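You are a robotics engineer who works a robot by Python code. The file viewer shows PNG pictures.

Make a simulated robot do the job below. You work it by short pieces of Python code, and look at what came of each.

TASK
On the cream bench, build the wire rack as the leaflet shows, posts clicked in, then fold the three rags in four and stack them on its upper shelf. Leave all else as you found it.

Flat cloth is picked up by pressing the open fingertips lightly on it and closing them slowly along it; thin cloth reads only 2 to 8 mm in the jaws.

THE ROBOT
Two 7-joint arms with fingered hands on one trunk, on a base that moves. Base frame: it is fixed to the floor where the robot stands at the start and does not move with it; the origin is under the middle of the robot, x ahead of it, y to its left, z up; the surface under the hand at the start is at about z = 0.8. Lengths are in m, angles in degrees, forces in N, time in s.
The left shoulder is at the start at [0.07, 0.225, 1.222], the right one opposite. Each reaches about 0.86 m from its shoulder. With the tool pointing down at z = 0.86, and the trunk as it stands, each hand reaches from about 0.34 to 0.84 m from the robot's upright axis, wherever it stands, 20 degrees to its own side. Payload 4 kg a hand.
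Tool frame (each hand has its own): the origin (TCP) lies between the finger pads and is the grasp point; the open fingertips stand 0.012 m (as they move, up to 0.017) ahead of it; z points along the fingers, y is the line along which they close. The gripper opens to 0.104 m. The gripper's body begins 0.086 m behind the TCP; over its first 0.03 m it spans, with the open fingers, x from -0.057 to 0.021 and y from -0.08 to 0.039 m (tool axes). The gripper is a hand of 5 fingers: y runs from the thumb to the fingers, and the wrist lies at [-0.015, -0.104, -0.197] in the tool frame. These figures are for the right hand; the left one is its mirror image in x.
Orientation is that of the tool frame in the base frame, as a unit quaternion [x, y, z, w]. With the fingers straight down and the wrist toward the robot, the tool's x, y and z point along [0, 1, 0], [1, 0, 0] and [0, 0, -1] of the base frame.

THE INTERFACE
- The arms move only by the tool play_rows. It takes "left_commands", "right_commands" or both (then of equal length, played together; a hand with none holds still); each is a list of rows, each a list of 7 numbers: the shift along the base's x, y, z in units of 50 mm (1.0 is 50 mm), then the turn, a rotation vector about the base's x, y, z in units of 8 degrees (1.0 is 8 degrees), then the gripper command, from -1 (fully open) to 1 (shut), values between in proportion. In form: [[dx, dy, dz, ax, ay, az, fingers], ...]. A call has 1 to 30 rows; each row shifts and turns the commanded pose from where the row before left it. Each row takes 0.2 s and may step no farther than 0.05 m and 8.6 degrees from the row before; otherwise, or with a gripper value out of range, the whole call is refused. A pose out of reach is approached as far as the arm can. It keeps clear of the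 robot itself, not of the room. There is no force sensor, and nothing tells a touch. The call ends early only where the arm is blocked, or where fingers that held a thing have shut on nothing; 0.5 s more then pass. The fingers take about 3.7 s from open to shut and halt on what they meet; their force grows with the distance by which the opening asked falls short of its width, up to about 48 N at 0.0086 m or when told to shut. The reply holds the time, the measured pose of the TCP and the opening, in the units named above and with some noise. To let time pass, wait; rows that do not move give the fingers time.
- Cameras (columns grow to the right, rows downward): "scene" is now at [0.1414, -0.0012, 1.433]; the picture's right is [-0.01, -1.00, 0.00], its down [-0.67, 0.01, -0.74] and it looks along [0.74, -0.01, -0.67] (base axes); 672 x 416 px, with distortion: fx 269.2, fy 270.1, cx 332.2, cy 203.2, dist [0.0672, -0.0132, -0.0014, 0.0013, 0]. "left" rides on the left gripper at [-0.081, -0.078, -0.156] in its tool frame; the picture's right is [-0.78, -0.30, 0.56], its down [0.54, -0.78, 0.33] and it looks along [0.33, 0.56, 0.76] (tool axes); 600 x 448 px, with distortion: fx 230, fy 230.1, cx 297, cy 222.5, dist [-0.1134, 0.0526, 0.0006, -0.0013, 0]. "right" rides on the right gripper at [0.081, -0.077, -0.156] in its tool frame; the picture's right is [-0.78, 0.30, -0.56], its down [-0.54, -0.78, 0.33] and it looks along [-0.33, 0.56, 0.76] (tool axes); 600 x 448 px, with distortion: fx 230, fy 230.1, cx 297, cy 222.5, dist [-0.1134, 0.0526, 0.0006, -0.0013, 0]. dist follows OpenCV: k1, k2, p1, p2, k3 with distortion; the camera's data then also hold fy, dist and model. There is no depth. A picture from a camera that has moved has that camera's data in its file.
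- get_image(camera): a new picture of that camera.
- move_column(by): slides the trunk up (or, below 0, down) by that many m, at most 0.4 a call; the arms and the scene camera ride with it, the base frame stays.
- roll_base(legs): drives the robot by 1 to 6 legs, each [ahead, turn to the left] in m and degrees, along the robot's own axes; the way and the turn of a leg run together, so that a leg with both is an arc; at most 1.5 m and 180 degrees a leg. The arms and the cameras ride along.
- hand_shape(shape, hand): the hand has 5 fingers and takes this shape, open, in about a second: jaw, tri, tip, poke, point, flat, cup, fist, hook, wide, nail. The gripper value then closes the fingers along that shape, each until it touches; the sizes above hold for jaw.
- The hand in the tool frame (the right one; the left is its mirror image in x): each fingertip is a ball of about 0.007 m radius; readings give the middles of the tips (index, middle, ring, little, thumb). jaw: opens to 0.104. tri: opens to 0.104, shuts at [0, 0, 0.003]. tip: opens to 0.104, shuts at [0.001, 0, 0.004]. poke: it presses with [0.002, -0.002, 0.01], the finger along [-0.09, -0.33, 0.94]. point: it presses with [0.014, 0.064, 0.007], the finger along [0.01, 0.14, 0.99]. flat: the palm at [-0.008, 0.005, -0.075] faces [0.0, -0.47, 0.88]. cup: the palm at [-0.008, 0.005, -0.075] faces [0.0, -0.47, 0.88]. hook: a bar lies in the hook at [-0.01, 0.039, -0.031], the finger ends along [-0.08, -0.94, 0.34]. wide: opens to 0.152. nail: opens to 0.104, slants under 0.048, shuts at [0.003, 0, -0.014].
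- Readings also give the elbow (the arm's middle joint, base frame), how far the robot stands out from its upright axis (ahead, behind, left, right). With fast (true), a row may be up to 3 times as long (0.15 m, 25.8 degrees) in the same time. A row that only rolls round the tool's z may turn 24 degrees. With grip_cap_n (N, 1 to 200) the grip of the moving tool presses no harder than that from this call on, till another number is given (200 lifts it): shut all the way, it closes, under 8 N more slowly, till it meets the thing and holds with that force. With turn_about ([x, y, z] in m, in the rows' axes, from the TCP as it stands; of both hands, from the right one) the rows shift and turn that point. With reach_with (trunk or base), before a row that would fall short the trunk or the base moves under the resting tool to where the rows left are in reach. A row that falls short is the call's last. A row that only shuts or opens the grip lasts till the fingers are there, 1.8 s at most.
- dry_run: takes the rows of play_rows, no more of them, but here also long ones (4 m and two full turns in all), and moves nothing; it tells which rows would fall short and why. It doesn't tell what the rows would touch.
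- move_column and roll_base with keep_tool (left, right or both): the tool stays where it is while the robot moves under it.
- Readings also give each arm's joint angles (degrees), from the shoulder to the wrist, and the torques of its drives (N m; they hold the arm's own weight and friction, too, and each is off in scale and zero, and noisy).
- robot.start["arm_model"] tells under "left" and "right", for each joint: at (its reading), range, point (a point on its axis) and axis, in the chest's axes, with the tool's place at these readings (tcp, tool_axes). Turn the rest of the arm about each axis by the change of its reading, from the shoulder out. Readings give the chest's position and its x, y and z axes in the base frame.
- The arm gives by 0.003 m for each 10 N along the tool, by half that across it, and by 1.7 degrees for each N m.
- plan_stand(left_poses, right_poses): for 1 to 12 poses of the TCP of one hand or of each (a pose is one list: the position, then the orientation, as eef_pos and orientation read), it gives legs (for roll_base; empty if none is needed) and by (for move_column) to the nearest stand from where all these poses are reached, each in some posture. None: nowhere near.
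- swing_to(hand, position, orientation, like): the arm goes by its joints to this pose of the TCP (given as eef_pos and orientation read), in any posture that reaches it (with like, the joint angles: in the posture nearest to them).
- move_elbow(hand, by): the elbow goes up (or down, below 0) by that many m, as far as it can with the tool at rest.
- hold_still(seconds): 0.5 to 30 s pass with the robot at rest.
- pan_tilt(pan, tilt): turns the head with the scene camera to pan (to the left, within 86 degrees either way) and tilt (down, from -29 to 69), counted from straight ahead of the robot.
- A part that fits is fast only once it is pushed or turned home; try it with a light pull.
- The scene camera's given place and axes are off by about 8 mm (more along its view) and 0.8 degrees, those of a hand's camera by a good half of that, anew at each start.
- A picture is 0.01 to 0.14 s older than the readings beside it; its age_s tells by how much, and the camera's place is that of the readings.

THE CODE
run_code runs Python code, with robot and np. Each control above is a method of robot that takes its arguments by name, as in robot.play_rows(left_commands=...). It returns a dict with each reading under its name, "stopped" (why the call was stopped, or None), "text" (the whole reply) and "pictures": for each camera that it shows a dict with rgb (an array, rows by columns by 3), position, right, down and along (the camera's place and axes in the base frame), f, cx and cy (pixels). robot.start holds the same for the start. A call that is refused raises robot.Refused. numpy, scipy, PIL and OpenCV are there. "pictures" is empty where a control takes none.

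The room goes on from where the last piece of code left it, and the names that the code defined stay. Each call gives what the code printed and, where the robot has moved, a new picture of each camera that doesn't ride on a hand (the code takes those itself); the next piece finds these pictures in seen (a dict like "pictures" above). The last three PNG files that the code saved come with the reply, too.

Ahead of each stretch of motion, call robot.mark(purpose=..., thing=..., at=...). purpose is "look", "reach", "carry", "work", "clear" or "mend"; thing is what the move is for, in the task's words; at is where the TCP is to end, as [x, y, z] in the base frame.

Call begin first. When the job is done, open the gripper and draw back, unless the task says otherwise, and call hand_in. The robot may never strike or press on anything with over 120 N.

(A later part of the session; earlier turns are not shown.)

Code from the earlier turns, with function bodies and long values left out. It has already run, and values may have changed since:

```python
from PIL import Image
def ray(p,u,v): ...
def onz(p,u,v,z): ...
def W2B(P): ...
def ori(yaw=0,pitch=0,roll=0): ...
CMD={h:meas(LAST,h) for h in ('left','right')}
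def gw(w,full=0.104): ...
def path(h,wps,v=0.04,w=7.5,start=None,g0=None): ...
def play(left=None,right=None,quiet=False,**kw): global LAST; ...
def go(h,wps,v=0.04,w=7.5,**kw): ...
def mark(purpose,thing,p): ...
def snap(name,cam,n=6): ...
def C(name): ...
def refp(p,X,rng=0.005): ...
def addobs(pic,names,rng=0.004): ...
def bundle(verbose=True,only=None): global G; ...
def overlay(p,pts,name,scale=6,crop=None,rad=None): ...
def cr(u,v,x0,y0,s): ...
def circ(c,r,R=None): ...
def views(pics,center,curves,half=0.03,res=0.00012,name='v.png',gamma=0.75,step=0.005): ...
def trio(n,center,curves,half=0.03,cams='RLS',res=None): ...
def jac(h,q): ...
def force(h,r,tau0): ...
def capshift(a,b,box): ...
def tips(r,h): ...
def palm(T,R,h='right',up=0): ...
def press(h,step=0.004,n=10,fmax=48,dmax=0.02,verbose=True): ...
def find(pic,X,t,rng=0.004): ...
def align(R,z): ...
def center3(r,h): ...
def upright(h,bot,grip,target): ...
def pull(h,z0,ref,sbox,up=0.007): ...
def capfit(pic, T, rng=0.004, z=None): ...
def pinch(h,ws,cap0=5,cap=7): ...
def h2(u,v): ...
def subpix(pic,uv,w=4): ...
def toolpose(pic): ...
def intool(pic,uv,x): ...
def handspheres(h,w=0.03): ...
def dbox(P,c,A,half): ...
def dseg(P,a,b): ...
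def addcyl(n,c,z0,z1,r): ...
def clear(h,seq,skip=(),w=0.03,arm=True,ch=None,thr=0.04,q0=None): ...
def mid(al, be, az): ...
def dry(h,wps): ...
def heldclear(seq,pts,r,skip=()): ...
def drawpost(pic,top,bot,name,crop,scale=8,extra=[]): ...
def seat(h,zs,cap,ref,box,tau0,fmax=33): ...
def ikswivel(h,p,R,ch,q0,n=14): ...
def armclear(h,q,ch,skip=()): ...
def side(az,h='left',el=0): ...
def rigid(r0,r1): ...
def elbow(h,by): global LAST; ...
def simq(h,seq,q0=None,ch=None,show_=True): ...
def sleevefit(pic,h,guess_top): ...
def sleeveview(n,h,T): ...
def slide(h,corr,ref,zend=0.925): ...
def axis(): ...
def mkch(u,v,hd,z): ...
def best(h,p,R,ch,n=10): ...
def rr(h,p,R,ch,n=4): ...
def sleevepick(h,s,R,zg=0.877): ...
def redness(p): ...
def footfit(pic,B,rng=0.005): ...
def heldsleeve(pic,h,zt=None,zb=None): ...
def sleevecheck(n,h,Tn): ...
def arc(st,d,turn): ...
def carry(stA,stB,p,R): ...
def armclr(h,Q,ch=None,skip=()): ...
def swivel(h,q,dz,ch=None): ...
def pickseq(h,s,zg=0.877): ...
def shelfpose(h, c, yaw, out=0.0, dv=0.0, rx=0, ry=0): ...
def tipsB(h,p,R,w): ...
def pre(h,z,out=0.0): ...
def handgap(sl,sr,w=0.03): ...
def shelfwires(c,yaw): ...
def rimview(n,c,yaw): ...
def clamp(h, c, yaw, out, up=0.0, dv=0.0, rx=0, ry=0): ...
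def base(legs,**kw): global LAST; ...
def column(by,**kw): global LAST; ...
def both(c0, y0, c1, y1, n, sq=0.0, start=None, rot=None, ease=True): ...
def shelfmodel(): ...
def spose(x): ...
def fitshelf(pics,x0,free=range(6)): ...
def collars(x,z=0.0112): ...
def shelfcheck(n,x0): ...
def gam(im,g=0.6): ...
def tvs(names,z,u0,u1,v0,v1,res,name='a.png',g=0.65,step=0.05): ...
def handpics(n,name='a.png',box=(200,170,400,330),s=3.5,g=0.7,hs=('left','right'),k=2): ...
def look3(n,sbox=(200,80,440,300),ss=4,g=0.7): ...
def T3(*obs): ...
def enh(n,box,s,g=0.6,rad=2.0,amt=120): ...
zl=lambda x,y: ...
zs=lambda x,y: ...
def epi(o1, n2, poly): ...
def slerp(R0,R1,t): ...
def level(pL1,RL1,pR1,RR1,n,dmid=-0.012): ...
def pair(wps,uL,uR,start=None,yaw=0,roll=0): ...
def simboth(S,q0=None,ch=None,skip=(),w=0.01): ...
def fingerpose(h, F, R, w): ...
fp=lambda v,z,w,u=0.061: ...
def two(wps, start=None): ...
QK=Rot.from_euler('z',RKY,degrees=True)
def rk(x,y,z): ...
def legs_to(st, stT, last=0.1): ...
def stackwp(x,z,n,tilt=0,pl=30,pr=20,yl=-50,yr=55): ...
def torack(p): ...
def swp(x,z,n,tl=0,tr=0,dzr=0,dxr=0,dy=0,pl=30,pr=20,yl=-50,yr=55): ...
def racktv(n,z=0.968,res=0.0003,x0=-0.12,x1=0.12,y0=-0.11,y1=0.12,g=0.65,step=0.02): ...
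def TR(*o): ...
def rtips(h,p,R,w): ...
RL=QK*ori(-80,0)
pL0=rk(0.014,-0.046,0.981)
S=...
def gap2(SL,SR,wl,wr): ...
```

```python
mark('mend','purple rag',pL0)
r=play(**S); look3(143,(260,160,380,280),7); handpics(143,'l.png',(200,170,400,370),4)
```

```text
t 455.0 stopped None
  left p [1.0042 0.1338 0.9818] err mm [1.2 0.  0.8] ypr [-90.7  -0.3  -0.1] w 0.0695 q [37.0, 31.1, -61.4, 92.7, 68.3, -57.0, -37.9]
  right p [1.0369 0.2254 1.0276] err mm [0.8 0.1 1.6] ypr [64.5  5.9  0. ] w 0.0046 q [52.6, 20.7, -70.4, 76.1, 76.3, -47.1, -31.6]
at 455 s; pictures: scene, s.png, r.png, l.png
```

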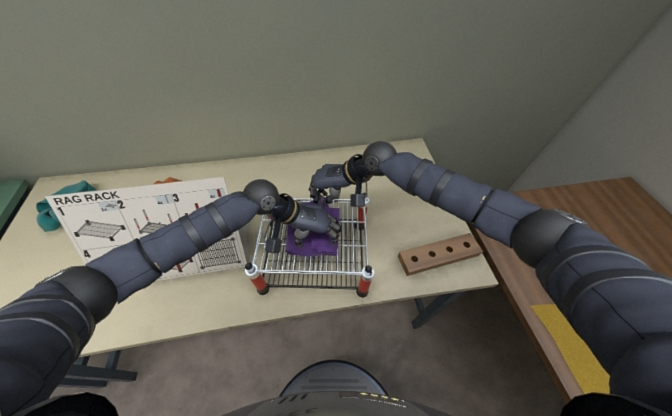

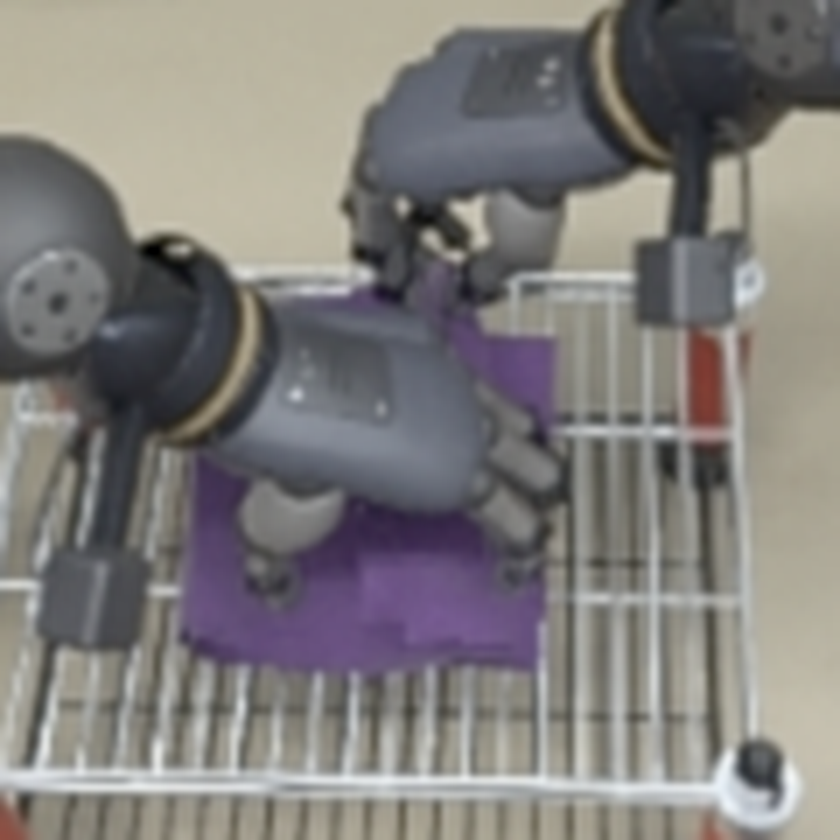

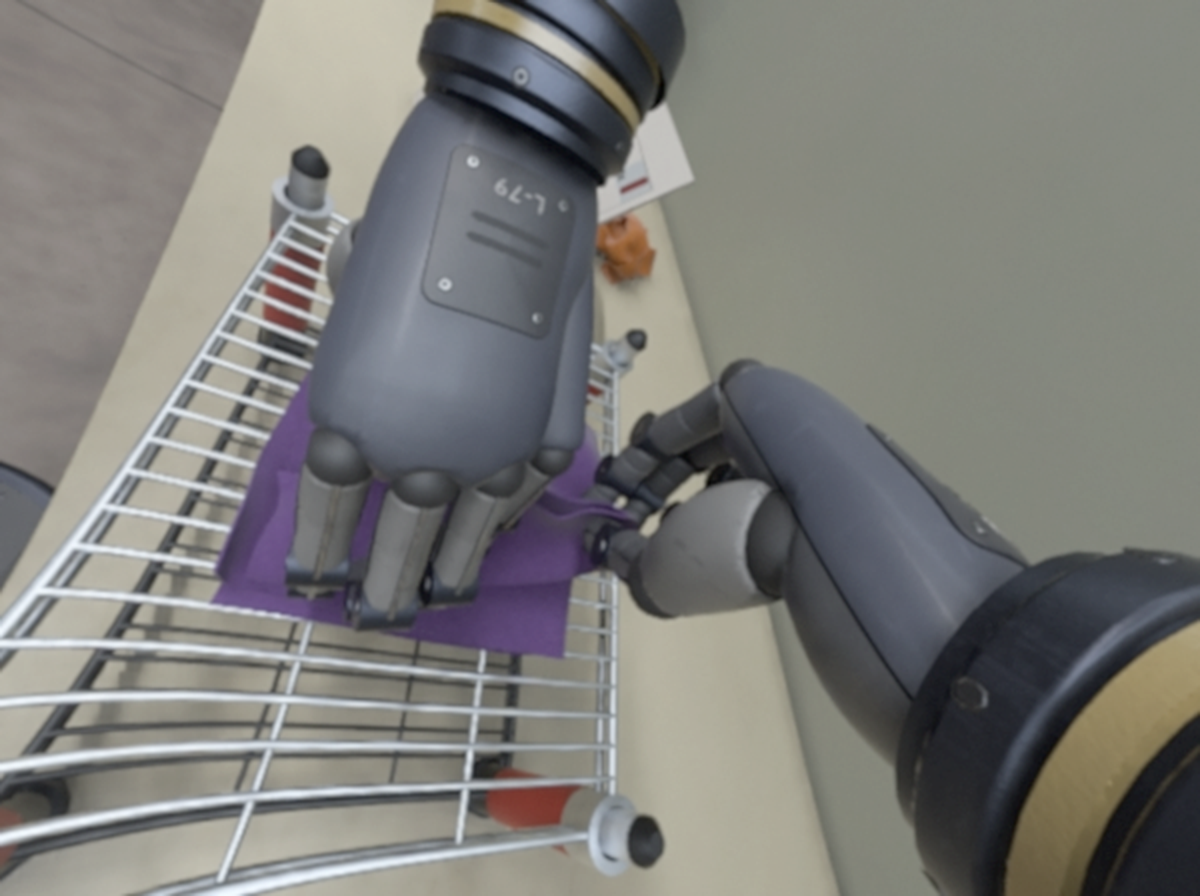

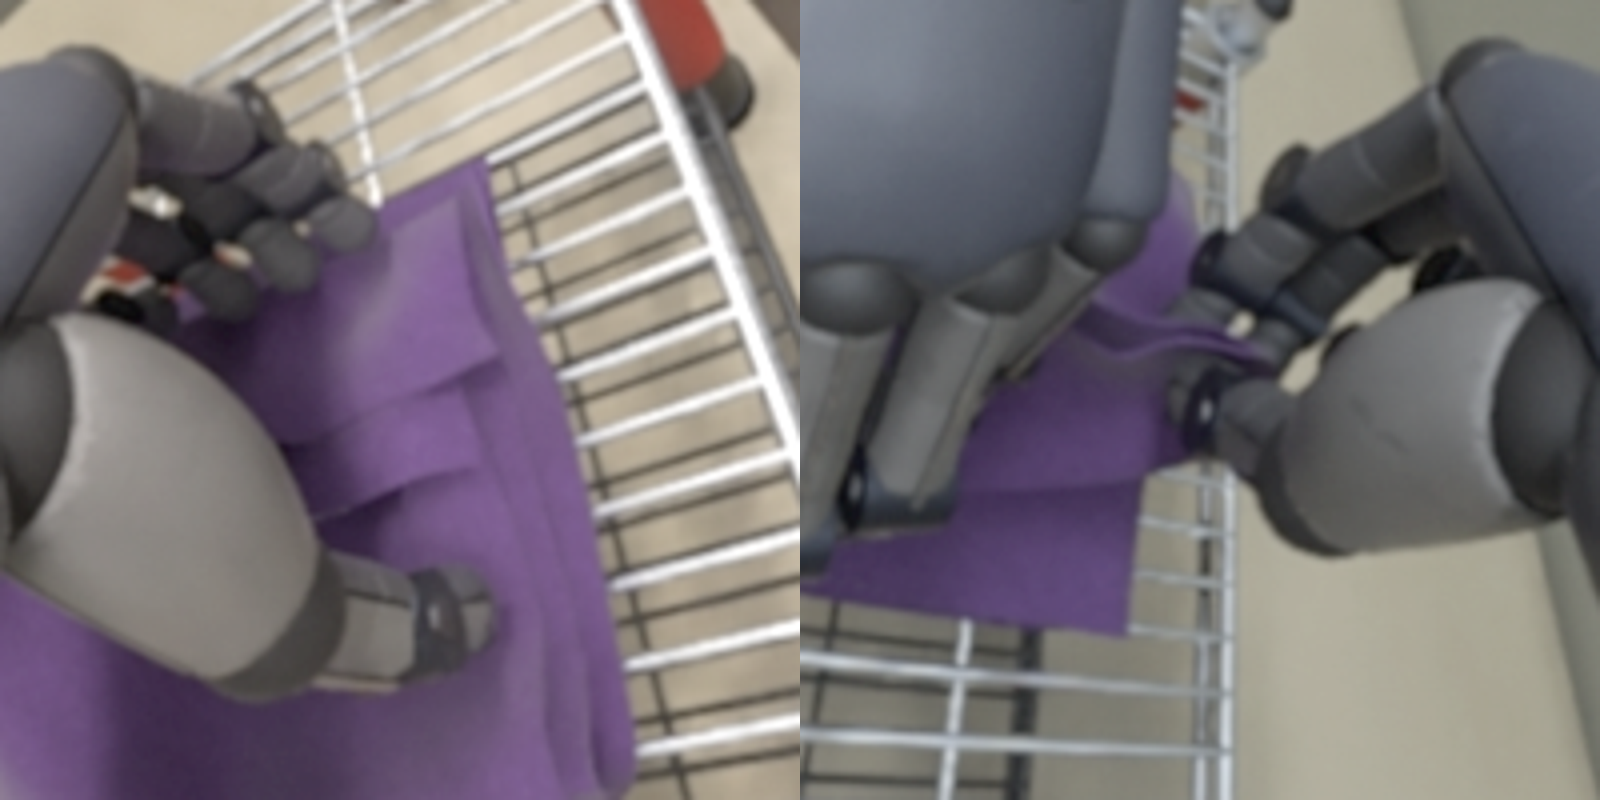

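```python
Image.fromarray(np.hstack([racktv('L143',0.97,0.0003),racktv('S143',0.97,0.0003)])).save('c.png')
Image.fromarray(enh('L143',(260,195,370,330),8)).save('a.png')
for nm,(a,b) in dict(ic=(478,467),i1=(400,488),i2=(320,520),oc=(500,358),o1=(400,395),o2=(300,445)).items():
    print(nm,[torack(W2B(onz(C('L143'),200+a/4,170+b/4,z))).round(3) for z in (0.97,0.98,0.99)])
```

```text
ic [array([-0.003, -0.059,  0.97 ]), array([-0.005, -0.064,  0.98 ]), array([-0.008, -0.069,  0.99 ])]
i1 [array([-0.002, -0.041,  0.97 ]), array([-0.004, -0.047,  0.98 ]), array([-0.007, -0.053,  0.99 ])]
i2 [array([-0.003, -0.02 ,  0.97 ]), array([-0.005, -0.027,  0.98 ]), array([-0.008, -0.034,  0.99 ])]
oc [array([ 0.017, -0.07 ,  0.97 ]), array([ 0.013, -0.074,  0.98 ]), array([ 0.01 , -0.078,  0.99 ])]
o1 [array([ 0.017, -0.045,  0.97 ]), array([ 0.014, -0.051,  0.98 ]), array([ 0.01 , -0.056,  0.99 ])]
o2 [array([ 0.015, -0.017,  0.97 ]), array([ 0.011, -0.024,  0.98 ]), array([ 0.008, -0.032,  0.99 ])]
at 455 s; pictures: c.png, a.png
```

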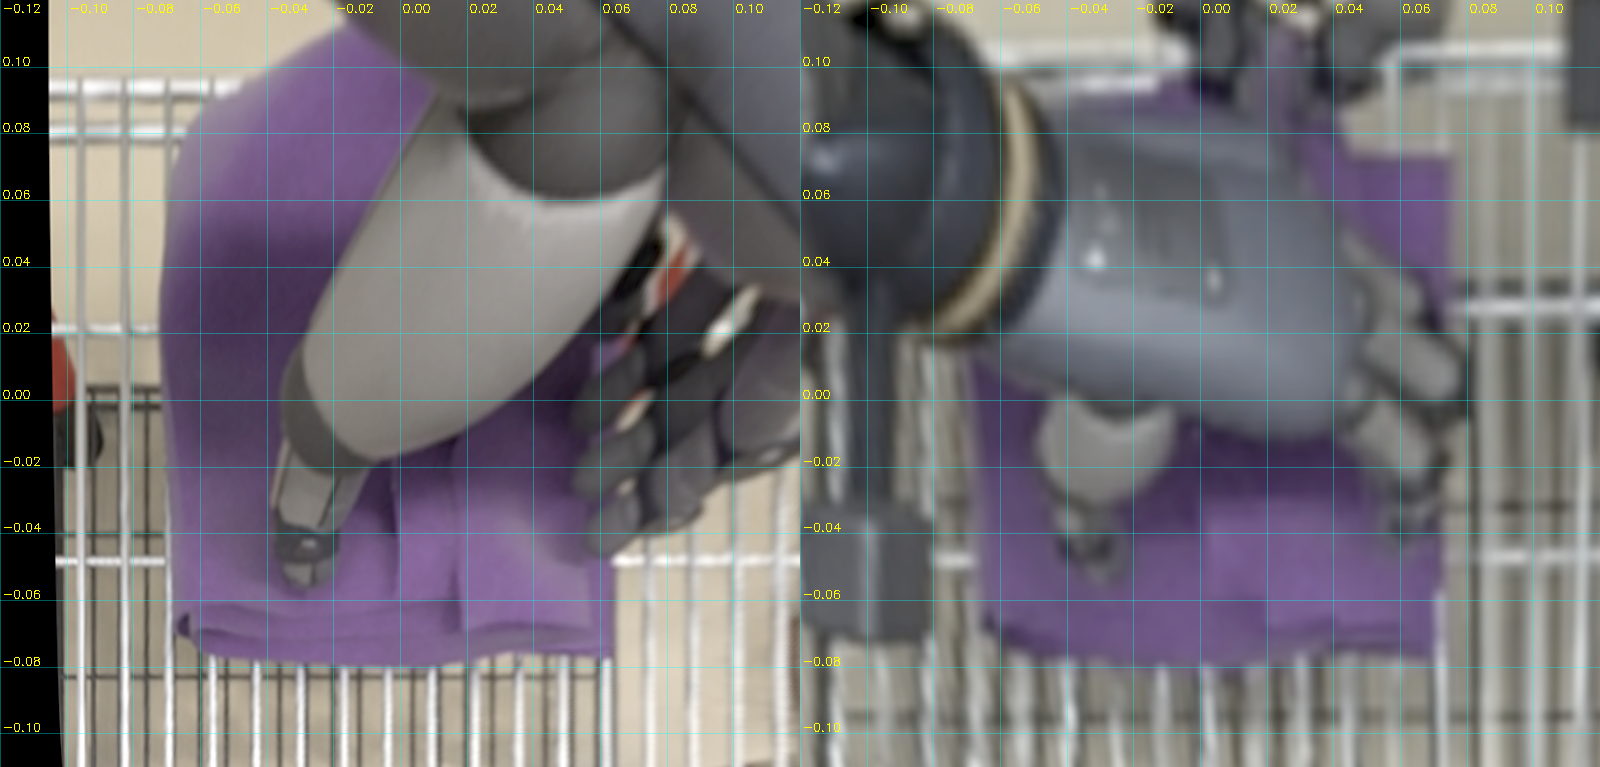

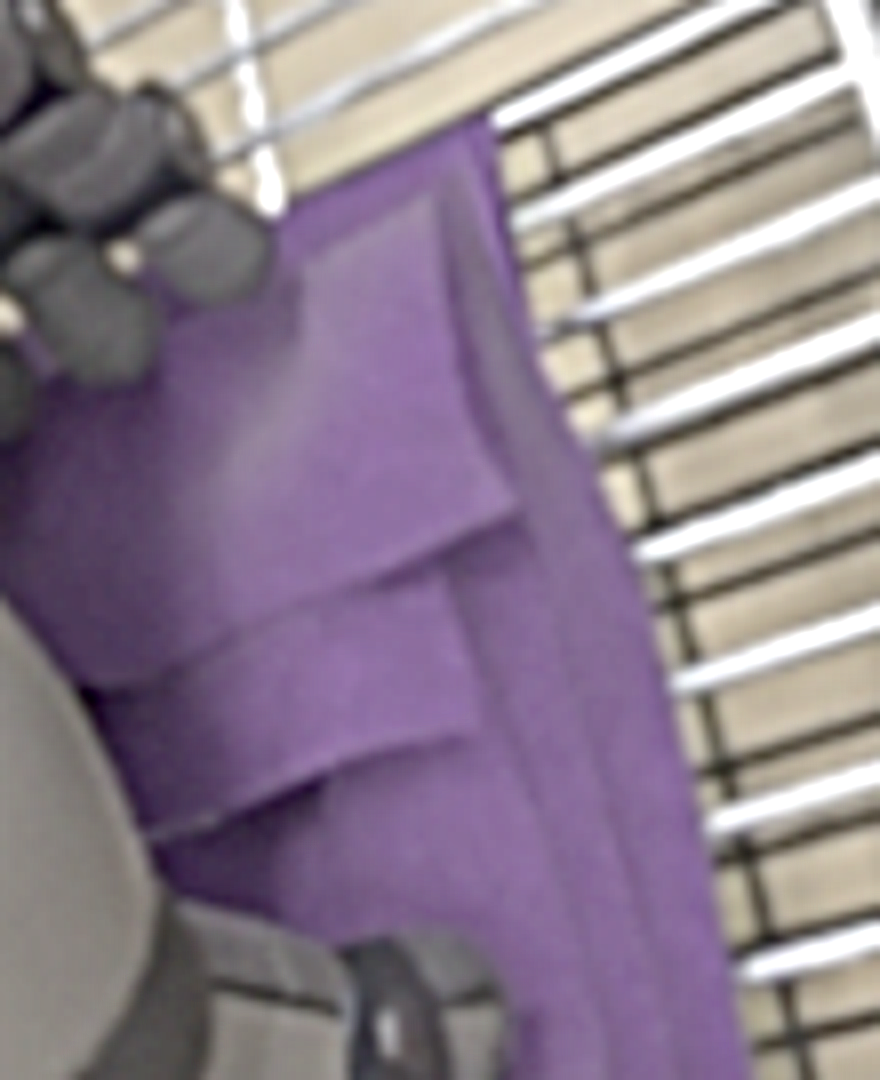

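```python
def thumbpose(T,R,w): return np.array(T)-R.apply([0,-w/2-0.008,0.003])
def tw(x,y,z,yaw,w,n,pitch=0,roll=0):
    R=QK*ori(yaw,pitch,roll); return dict(p=thumbpose(rk(x,y,z),R,w),R=R,g=gw(w),n=n)
for yaw,roll in ((-80,0),(-95,0),(-100,0),(-90,8),(-90,-8)):
    W=[tw(-0.016,-0.026,0.977,yaw,0.06,3,0,roll),tw(0.008,-0.024,0.977,yaw,0.038,4,0,roll)]
    SL=path('left',W); print(yaw,roll,min(gap2(SL[:3],[(*CMD['right'],1)],0.06,0.005)),min(gap2(SL[3:],[(*CMD['right'],1)],0.045,0.005)),rtips('left',SL[-1][0],SL[-1][1],0.038).tolist()); simq('left',SL)
```

```text
-80 0 (-0.007, 57, 71) (-0.006, 57, 71) [[0.061, -0.021, 0.976], [0.058, -0.004, 0.976], [0.056, 0.012, 0.98], [0.008, -0.024, 0.977]]
q end [ 40.  26. -62.  86.  69. -57. -40.] max step 2.0 min margin 49.0 joint 2 err 0.0 elbow [ 0.67 -0.    1.21]
-95 0 (0.009, 60, 74) (0.001, 60, 74) [[0.06, -0.035, 0.976], [0.062, -0.018, 0.976], [0.064, -0.002, 0.98], [0.008, -0.024, 0.977]]
q end [ 42.  24. -62.  81.  78. -64. -58.] max step 7.0 min margin 47.0 joint 2 err 0.0 elbow [0.68 0.01 1.21]
-100 0 (0.012, 60, 74) (0.004, 60, 74) [[0.059, -0.039, 0.976], [0.062, -0.022, 0.976], [0.066, -0.007, 0.98], [0.008, -0.024, 0.977]]
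q end [ 43.  23. -63.  79.  80. -66. -63.] max step 9.0 min margin 46.0 joint 2 err 0.0 elbow [0.69 0.01 1.21]
-90 8 (0.014, 59, 74) (0.006, 60, 74) [[0.061, -0.03, 0.975], [0.061, -0.013, 0.978], [0.062, 0.002, 0.984], [0.008, -0.024, 0.977]]
q end [ 39.  28. -63.  89.  68. -55. -50.] max step 4.0 min margin 51.0 joint 2 err 0.0 elbow [ 0.66 -0.01  1.21]
-90 -8 (-0.003, 59, 72) (-0.009, 60, 72) [[0.061, -0.03, 0.977], [0.061, -0.013, 0.974], [0.062, 0.003, 0.976], [0.008, -0.024, 0.977]]
q end [ 43.  22. -61.  75.  82. -67. -54.] max step 6.0 min margin 45.0 joint 2 err 0.0 elbow [0.7  0.01 1.21]
at 455 s; pictures: none, as the robot has not moved
```

```python
W=[tw(-0.016,-0.026,0.977,-94,0.066,3,2,13),tw(0.009,-0.025,0.977,-94,0.042,5,2,13)]
SL=path('left',W); print(min(gap2(SL[:3],[(*CMD['right'],1)],0.066,0.005)),min(gap2(SL[3:],[(*CMD['right'],1)],0.05,0.005)),rtips('left',SL[-1][0],SL[-1][1],0.042).tolist())
r=play(left=SL); look3(144,(260,160,380,280),7); handpics(144,'l.png',(200,170,400,370),4)
```

```text
(0.021, 55, 71) (0.016, 59, 74) [[0.066, -0.035, 0.977], [0.067, -0.018, 0.98], [0.068, -0.003, 0.988], [0.009, -0.025, 0.977]]
t 457.0 stopped None
  left p [1.0308 0.1475 0.982 ] err mm [1.1 0.  1.1] ypr [-104.6    1.6   12.6] w 0.0429 q [37.9, 29.1, -63.4, 91.4, 68.3, -52.2, -55.3]
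at 457 s; pictures: scene, s.png, r.png, l.png
```

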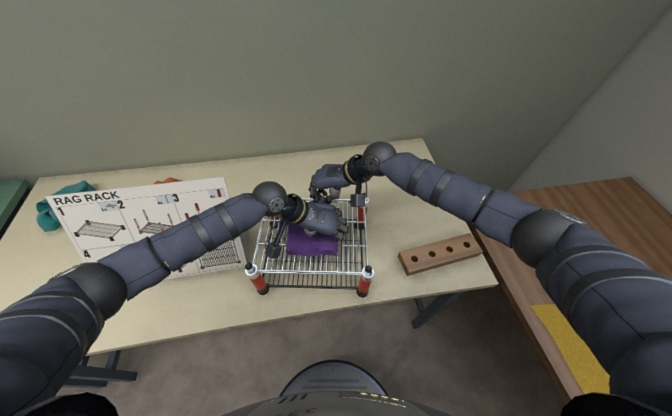

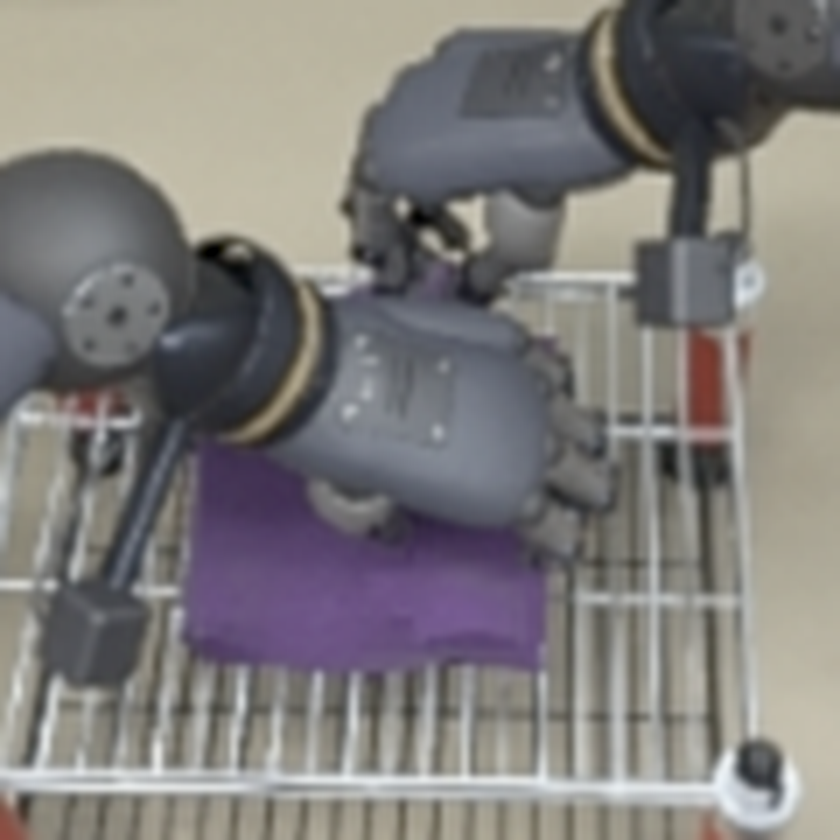

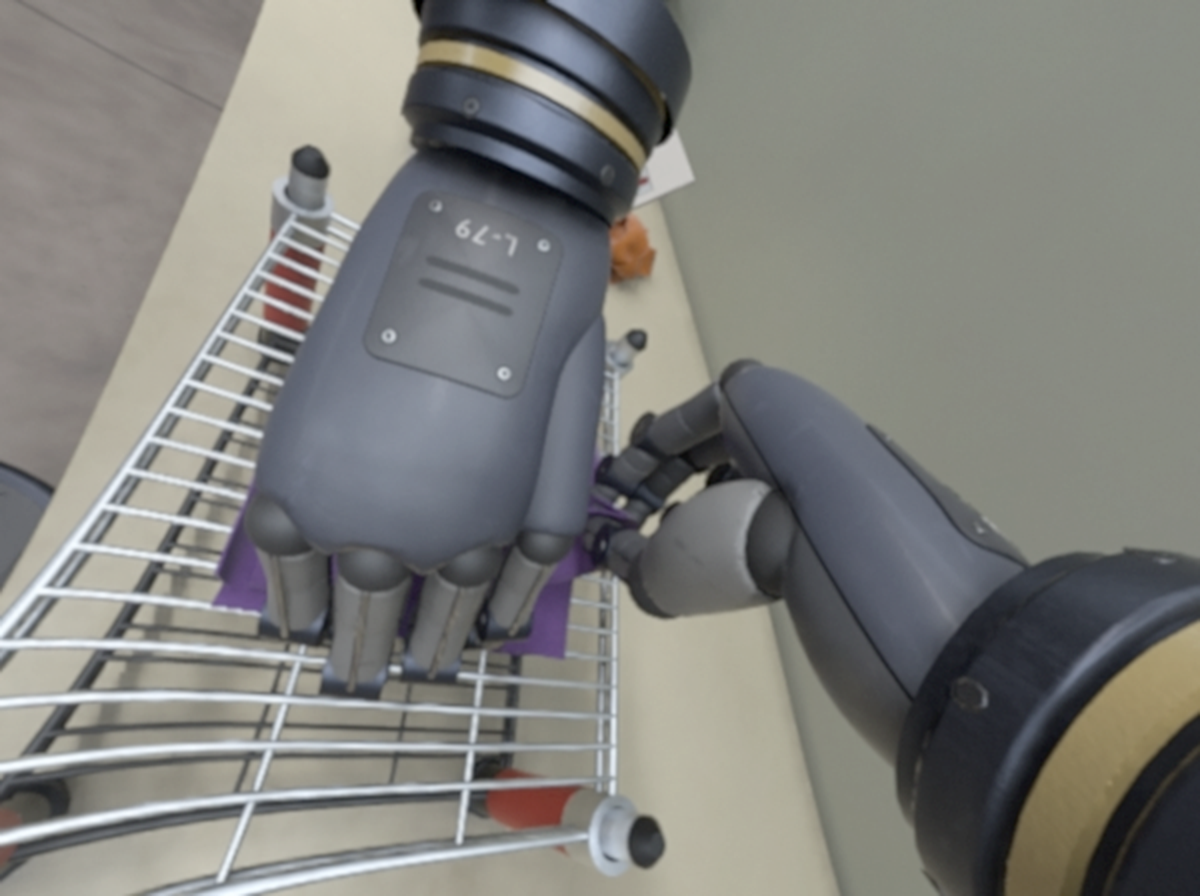

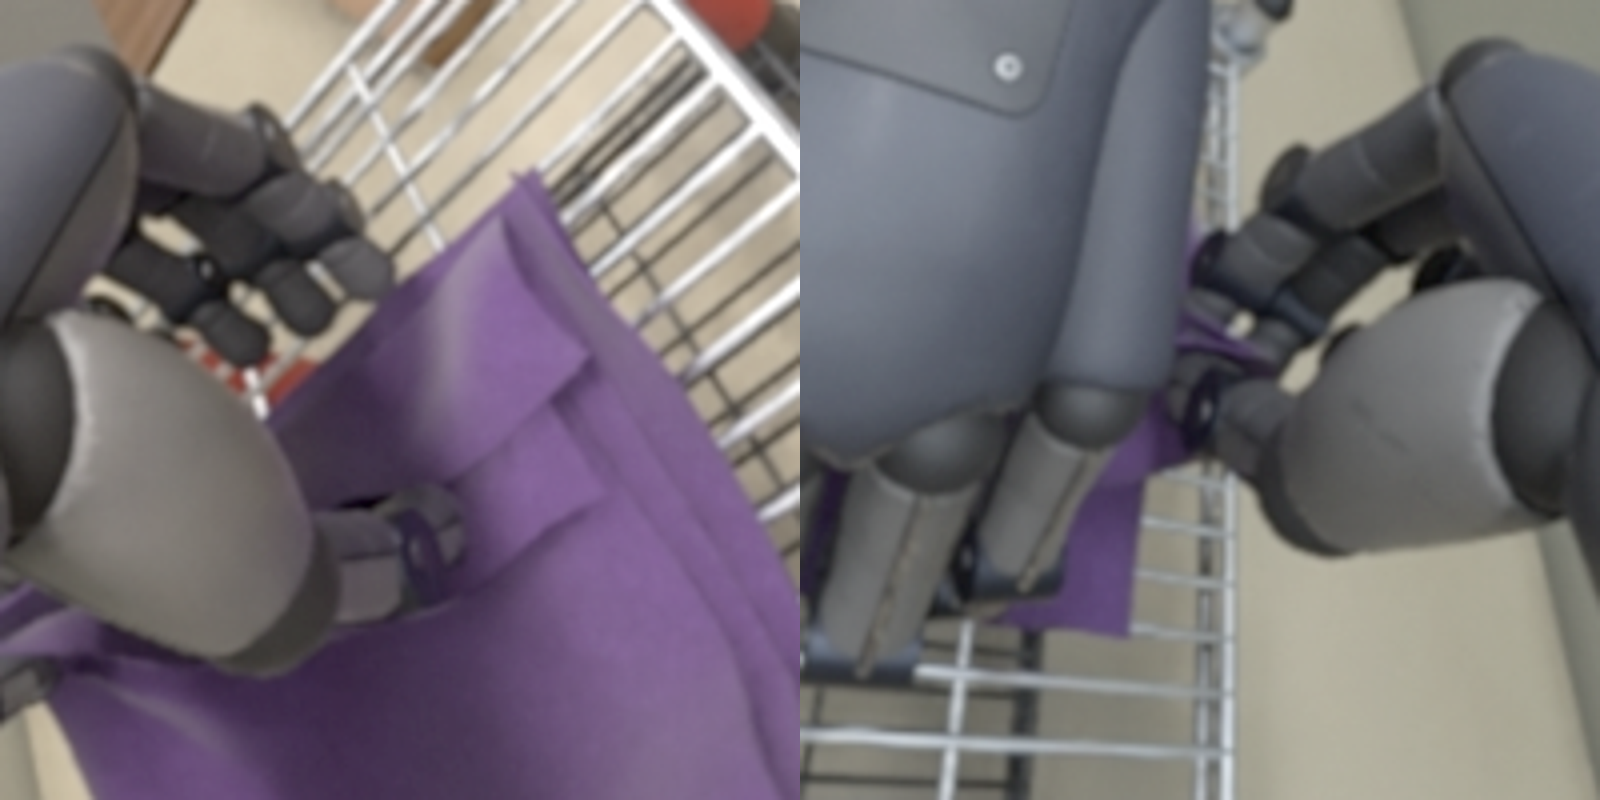

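```python
W=[tw(-0.012,-0.022,0.979,-94,0.064,3,2,20),tw(-0.024,0.0,0.980,-94,0.076,3,2,30)]
SL=path('left',W); SR=path('right',[dict(p=rk(0.022,0.05,1.038),n=6)])
print(gap2(SL,SR,0.07,0.005),rtips('left',SL[-1][0],SL[-1][1],0.076).tolist()); Q=simq('left',SL); clear('left',SL,arm=False,w=0.07); armclr('left',Q)
W2=[tw(0.015,0.0,0.980,-94,0.04,3,2,30)]; print(gap2(path('left',W2,start=SL[-1][:2]),SR[-1:],0.045,0.005))
```

```text
[(0.019, 59, 74), (0.023, 58, 74), (0.025, 58, 74), (0.024, 58, 74), (0.022, 58, 74), (0.021, 58, 74)] [[0.067, -0.011, 0.979], [0.067, 0.004, 0.988], [0.069, 0.015, 0.999], [-0.024, -0.0, 0.98]]
q end [ 32.  34. -62.  97.  56. -38. -58.] max step 3.0 min margin 47.0 joint 4 err 0.0 elbow [ 0.62 -0.04  1.2 ]
clearance (m,row,sphere of 84): {'rack': (0.0113, 0, 68)} q end 
arm clearance {}
[(0.02, 58, 74), (0.02, 58, 74), (0.019, 60, 74)]
at 457 s; pictures: none, as the robot has not moved
```

```python
r=play(left=SL,right=SR); look3(145,(260,160,380,280),7); Image.fromarray(enh('L145',(150,170,400,400),4.5)).save('l.png')
```

```text
t 458.7 stopped None
  left p [1.0194 0.1732 0.9851] err mm [1.4 0.3 0.9] ypr [-104.6    1.8   30. ] w 0.0745 q [32.5, 33.6, -62.3, 97.0, 55.6, -38.8, -58.1]
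  right p [1.0285 0.2271 1.0389] err mm [0.4 0.4 0.9] ypr [64.5  5.9  0. ] w 0.0046 q [53.6, 20.0, -70.4, 76.8, 75.4, -48.1, -29.6]
at 459 s; pictures: scene, s.png, r.png, l.png
```

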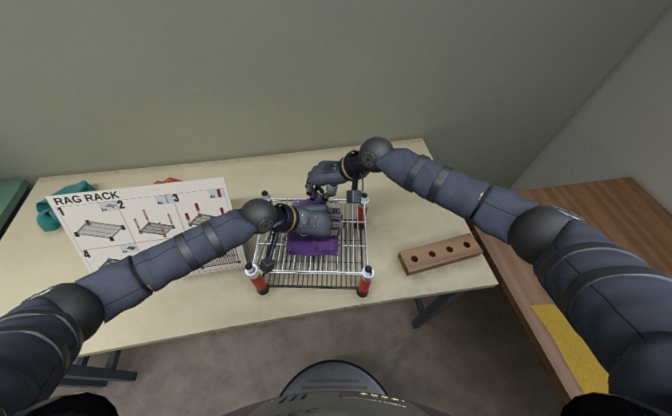

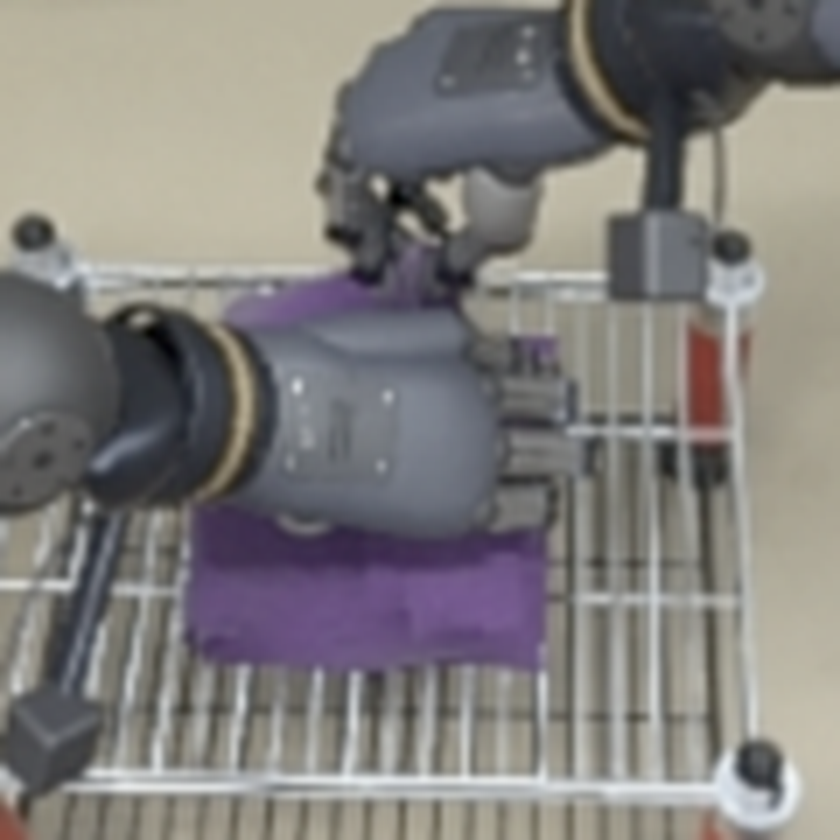

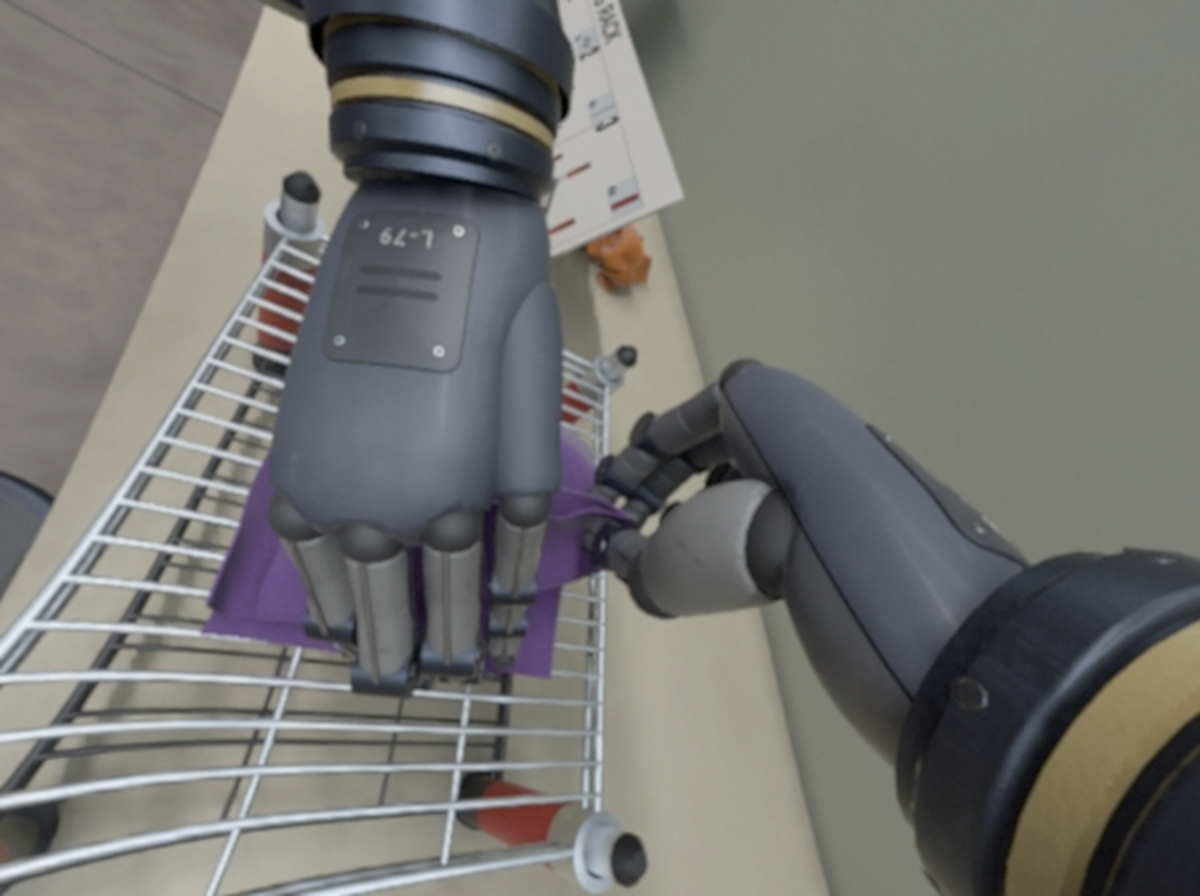

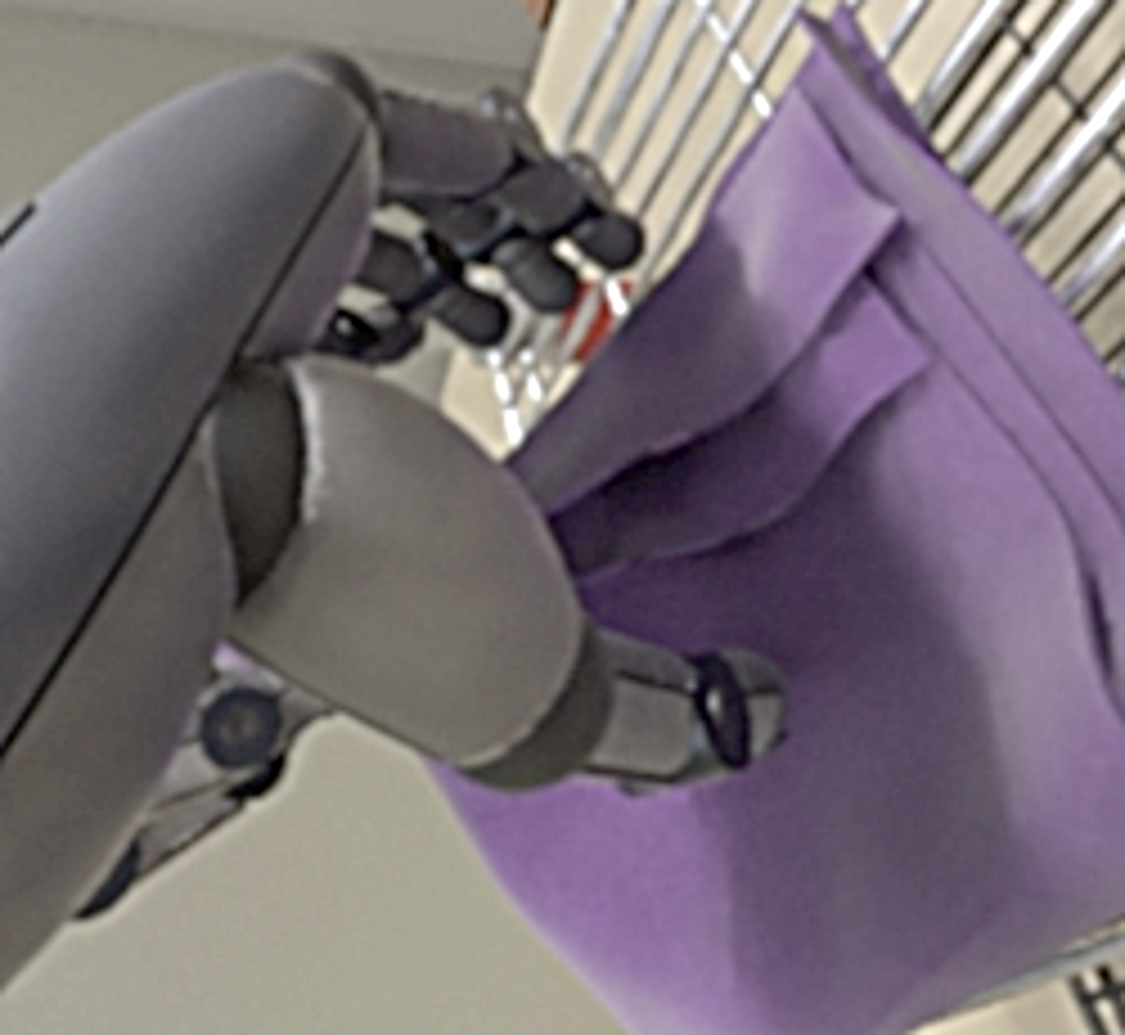

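```python
def rayrack(n,u,v):
    p=C(n); o=np.array(p['position']); d=ray(p,u,v); a=torack(W2B(o)); b=torack(W2B(o+d)); return a,b-a
def onx(n,u,v,x):
    o,d=rayrack(n,u,v); return (o+d*(x-o[0])/d[0]).round(3)
print(rayrack('L145',300,250)[0])
for a,b in ((928,360),(870,410),(790,505),(700,550),(580,580)):
    print([onx('L145',150+a/4.5,170+b/4.5,x).tolist() for x in (-0.003,0.003,0.009)])
print(TR(('L145',150+928/4.5,170+360/4.5),('L144',200+603/4,170+495/4),('L143',200+478/4,170+467/4)))
print(TR(('L145',150+900/4.5,170+215/4.5),('L144',200+592/4,170+355/4),('L143',200+500/4,170+358/4)))
```

```text
[-0.0651 -0.146   1.0747]
[[-0.003, -0.062, 0.974], [0.003, -0.054, 0.965], [0.009, -0.046, 0.955]]
[[-0.003, -0.051, 0.977], [0.003, -0.041, 0.968], [0.009, -0.032, 0.958]]
[[-0.003, -0.025, 0.976], [0.003, -0.013, 0.967], [0.009, -0.001, 0.958]]
[[-0.003, -0.013, 0.987], [0.003, 0.0, 0.979], [0.009, 0.013, 0.97]]
[[-0.003, -0.007, 1.006], [0.003, 0.006, 1.0], [0.009, 0.02, 0.993]]
(array([-0.0029, -0.0609,  0.9741]), [[-0.6, 0.9], [1.6, -0.3], [-0.7, -0.7]])
(array([ 0.0165, -0.0711,  0.9749]), [[-0.5, -1.1], [1.5, 2.1], [-0.8, -1.2]])
at 459 s; pictures: none, as the robot has not moved
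```

```python
W=[tw(0.014,0.002,0.980,-94,0.042,6,2,30)]
r=play(left=path('left',W)); snap('L146','left',2); Image.fromarray(enh('L146',(150,170,400,400),4.5)).save('l.png')
```

```text
t 460.4 stopped None
  left p [1.0401 0.1723 0.9847] err mm [0.8 0.  1.1] ypr [-104.5    1.8   30. ] w 0.0441 q [32.9, 30.4, -62.6, 95.6, 52.8, -39.8, -56.1]
at 461 s; pictures: scene, l.png
```

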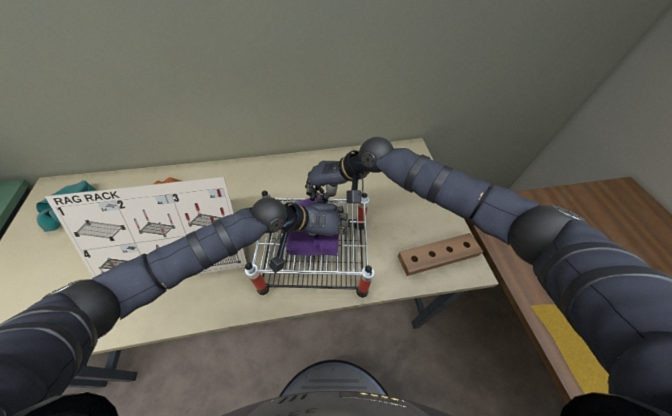

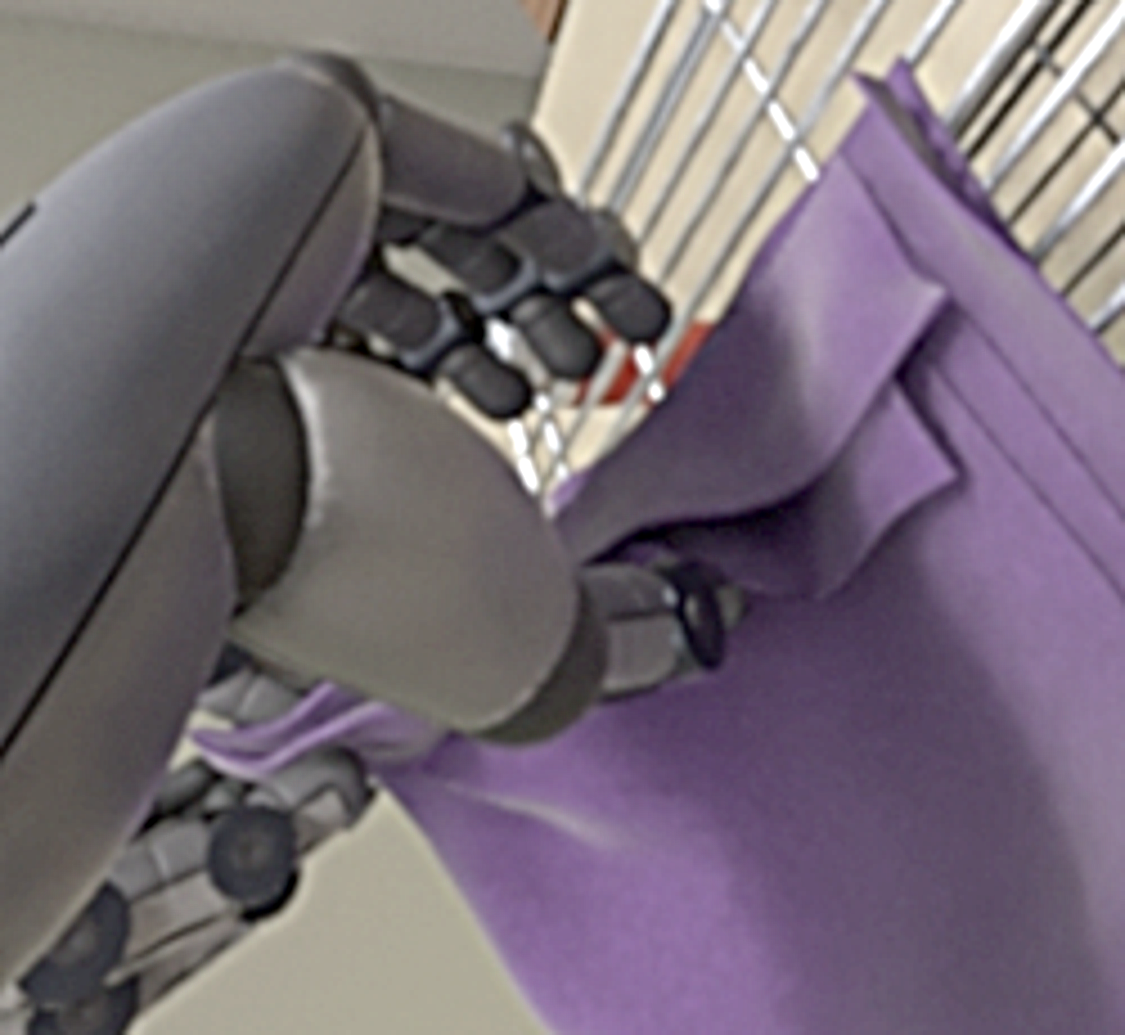

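```python
W=[tw(0.026,-0.008,0.980,-94,0.032,3,2,23),tw(0.032,-0.034,0.980,-90,0.026,4,2,9)]
SL=path('left',W); print(gap2(SL,[(*CMD['right'],1)],0.03,0.005))
r=play(left=SL); snap('L147','left',2); Image.fromarray(enh('L147',(150,170,400,400),4.5)).save('l.png')
```

```text
[(0.017, 60, 74), (0.016, 60, 74), (0.016, 60, 74), (0.016, 60, 74), (0.016, 60, 74), (0.017, 61, 74), (0.017, 61, 74)]
t 462.8 stopped None
  left p [1.0448 0.1373 0.9849] err mm [ 1.6 -0.8  1.2] ypr [-100.9    1.8    8.9] w 0.0251 q [37.3, 26.7, -62.5, 91.5, 65.8, -54.5, -48.4]
at 463 s; pictures: scene, l.png
```

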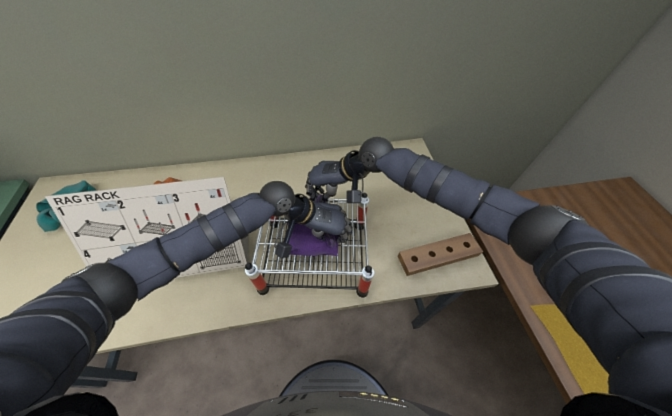

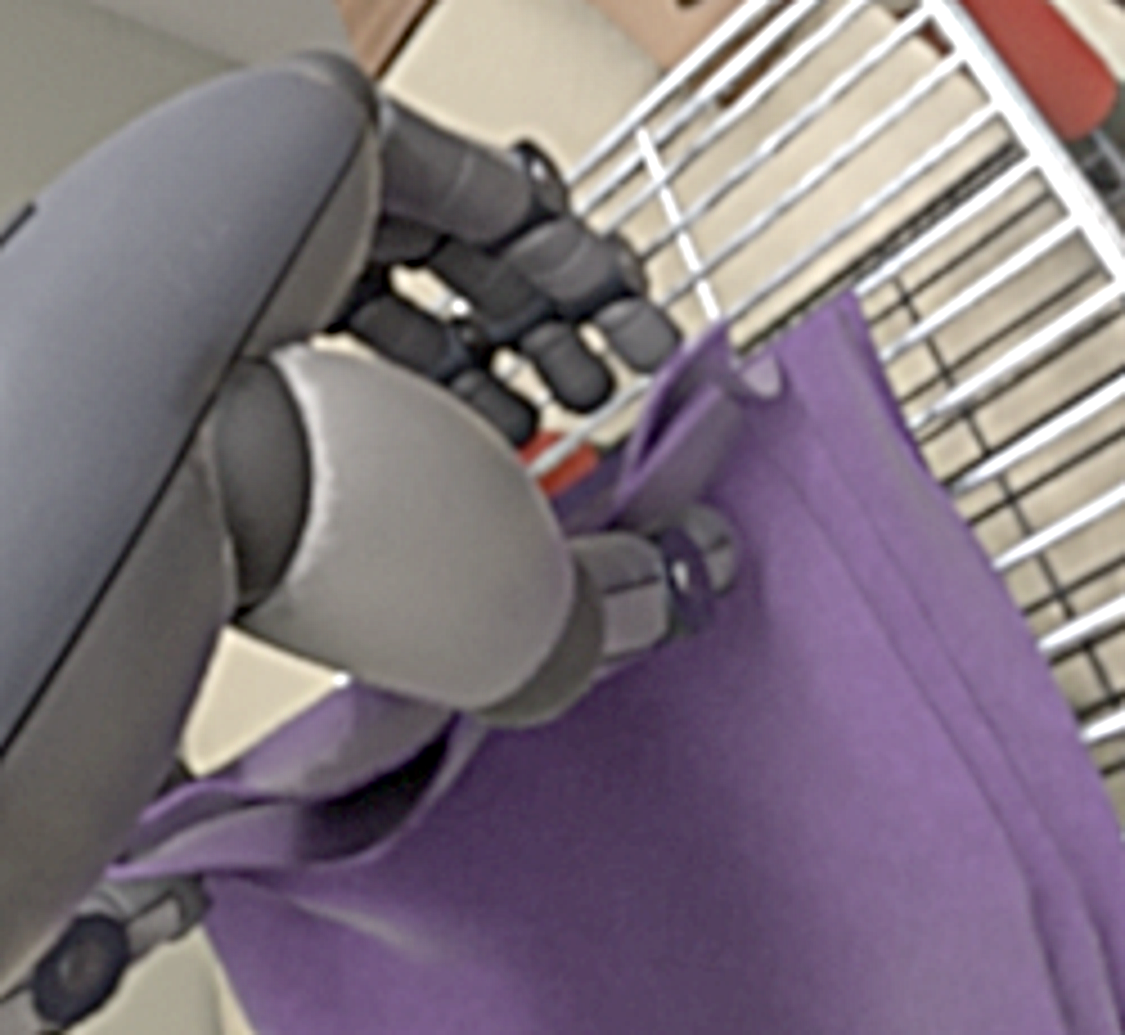

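```python
snap('R147','right',2); snap('S147','scene',3)
for a,b in ((728,325),(755,405),(722,372),(612,522),(760,398)):
    print((a,b),[onx('L147',150+a/4.5,170+b/4.5,x).tolist() for x in (0.036,0.044,0.052)])
Image.fromarray(np.hstack([enh('S147',(280,190,360,270),10),enh('R147',(90,210,330,370),5)])).save('a.png')
```

```text
(728, 325) [[0.036, -0.084, 1.027], [0.044, -0.077, 1.015], [0.052, -0.07, 1.002]]
(755, 405) [[0.036, -0.072, 1.007], [0.044, -0.063, 0.992], [0.052, -0.054, 0.977]]
(722, 372) [[0.036, -0.076, 1.019], [0.044, -0.068, 1.006], [0.052, -0.06, 0.992]]
(612, 522) [[0.036, -0.037, 1.002], [0.044, -0.024, 0.987], [0.052, -0.011, 0.971]]
(760, 398) [[0.036, -0.073, 1.007], [0.044, -0.065, 0.993], [0.052, -0.056, 0.978]]
at 463 s; pictures: a.png
```

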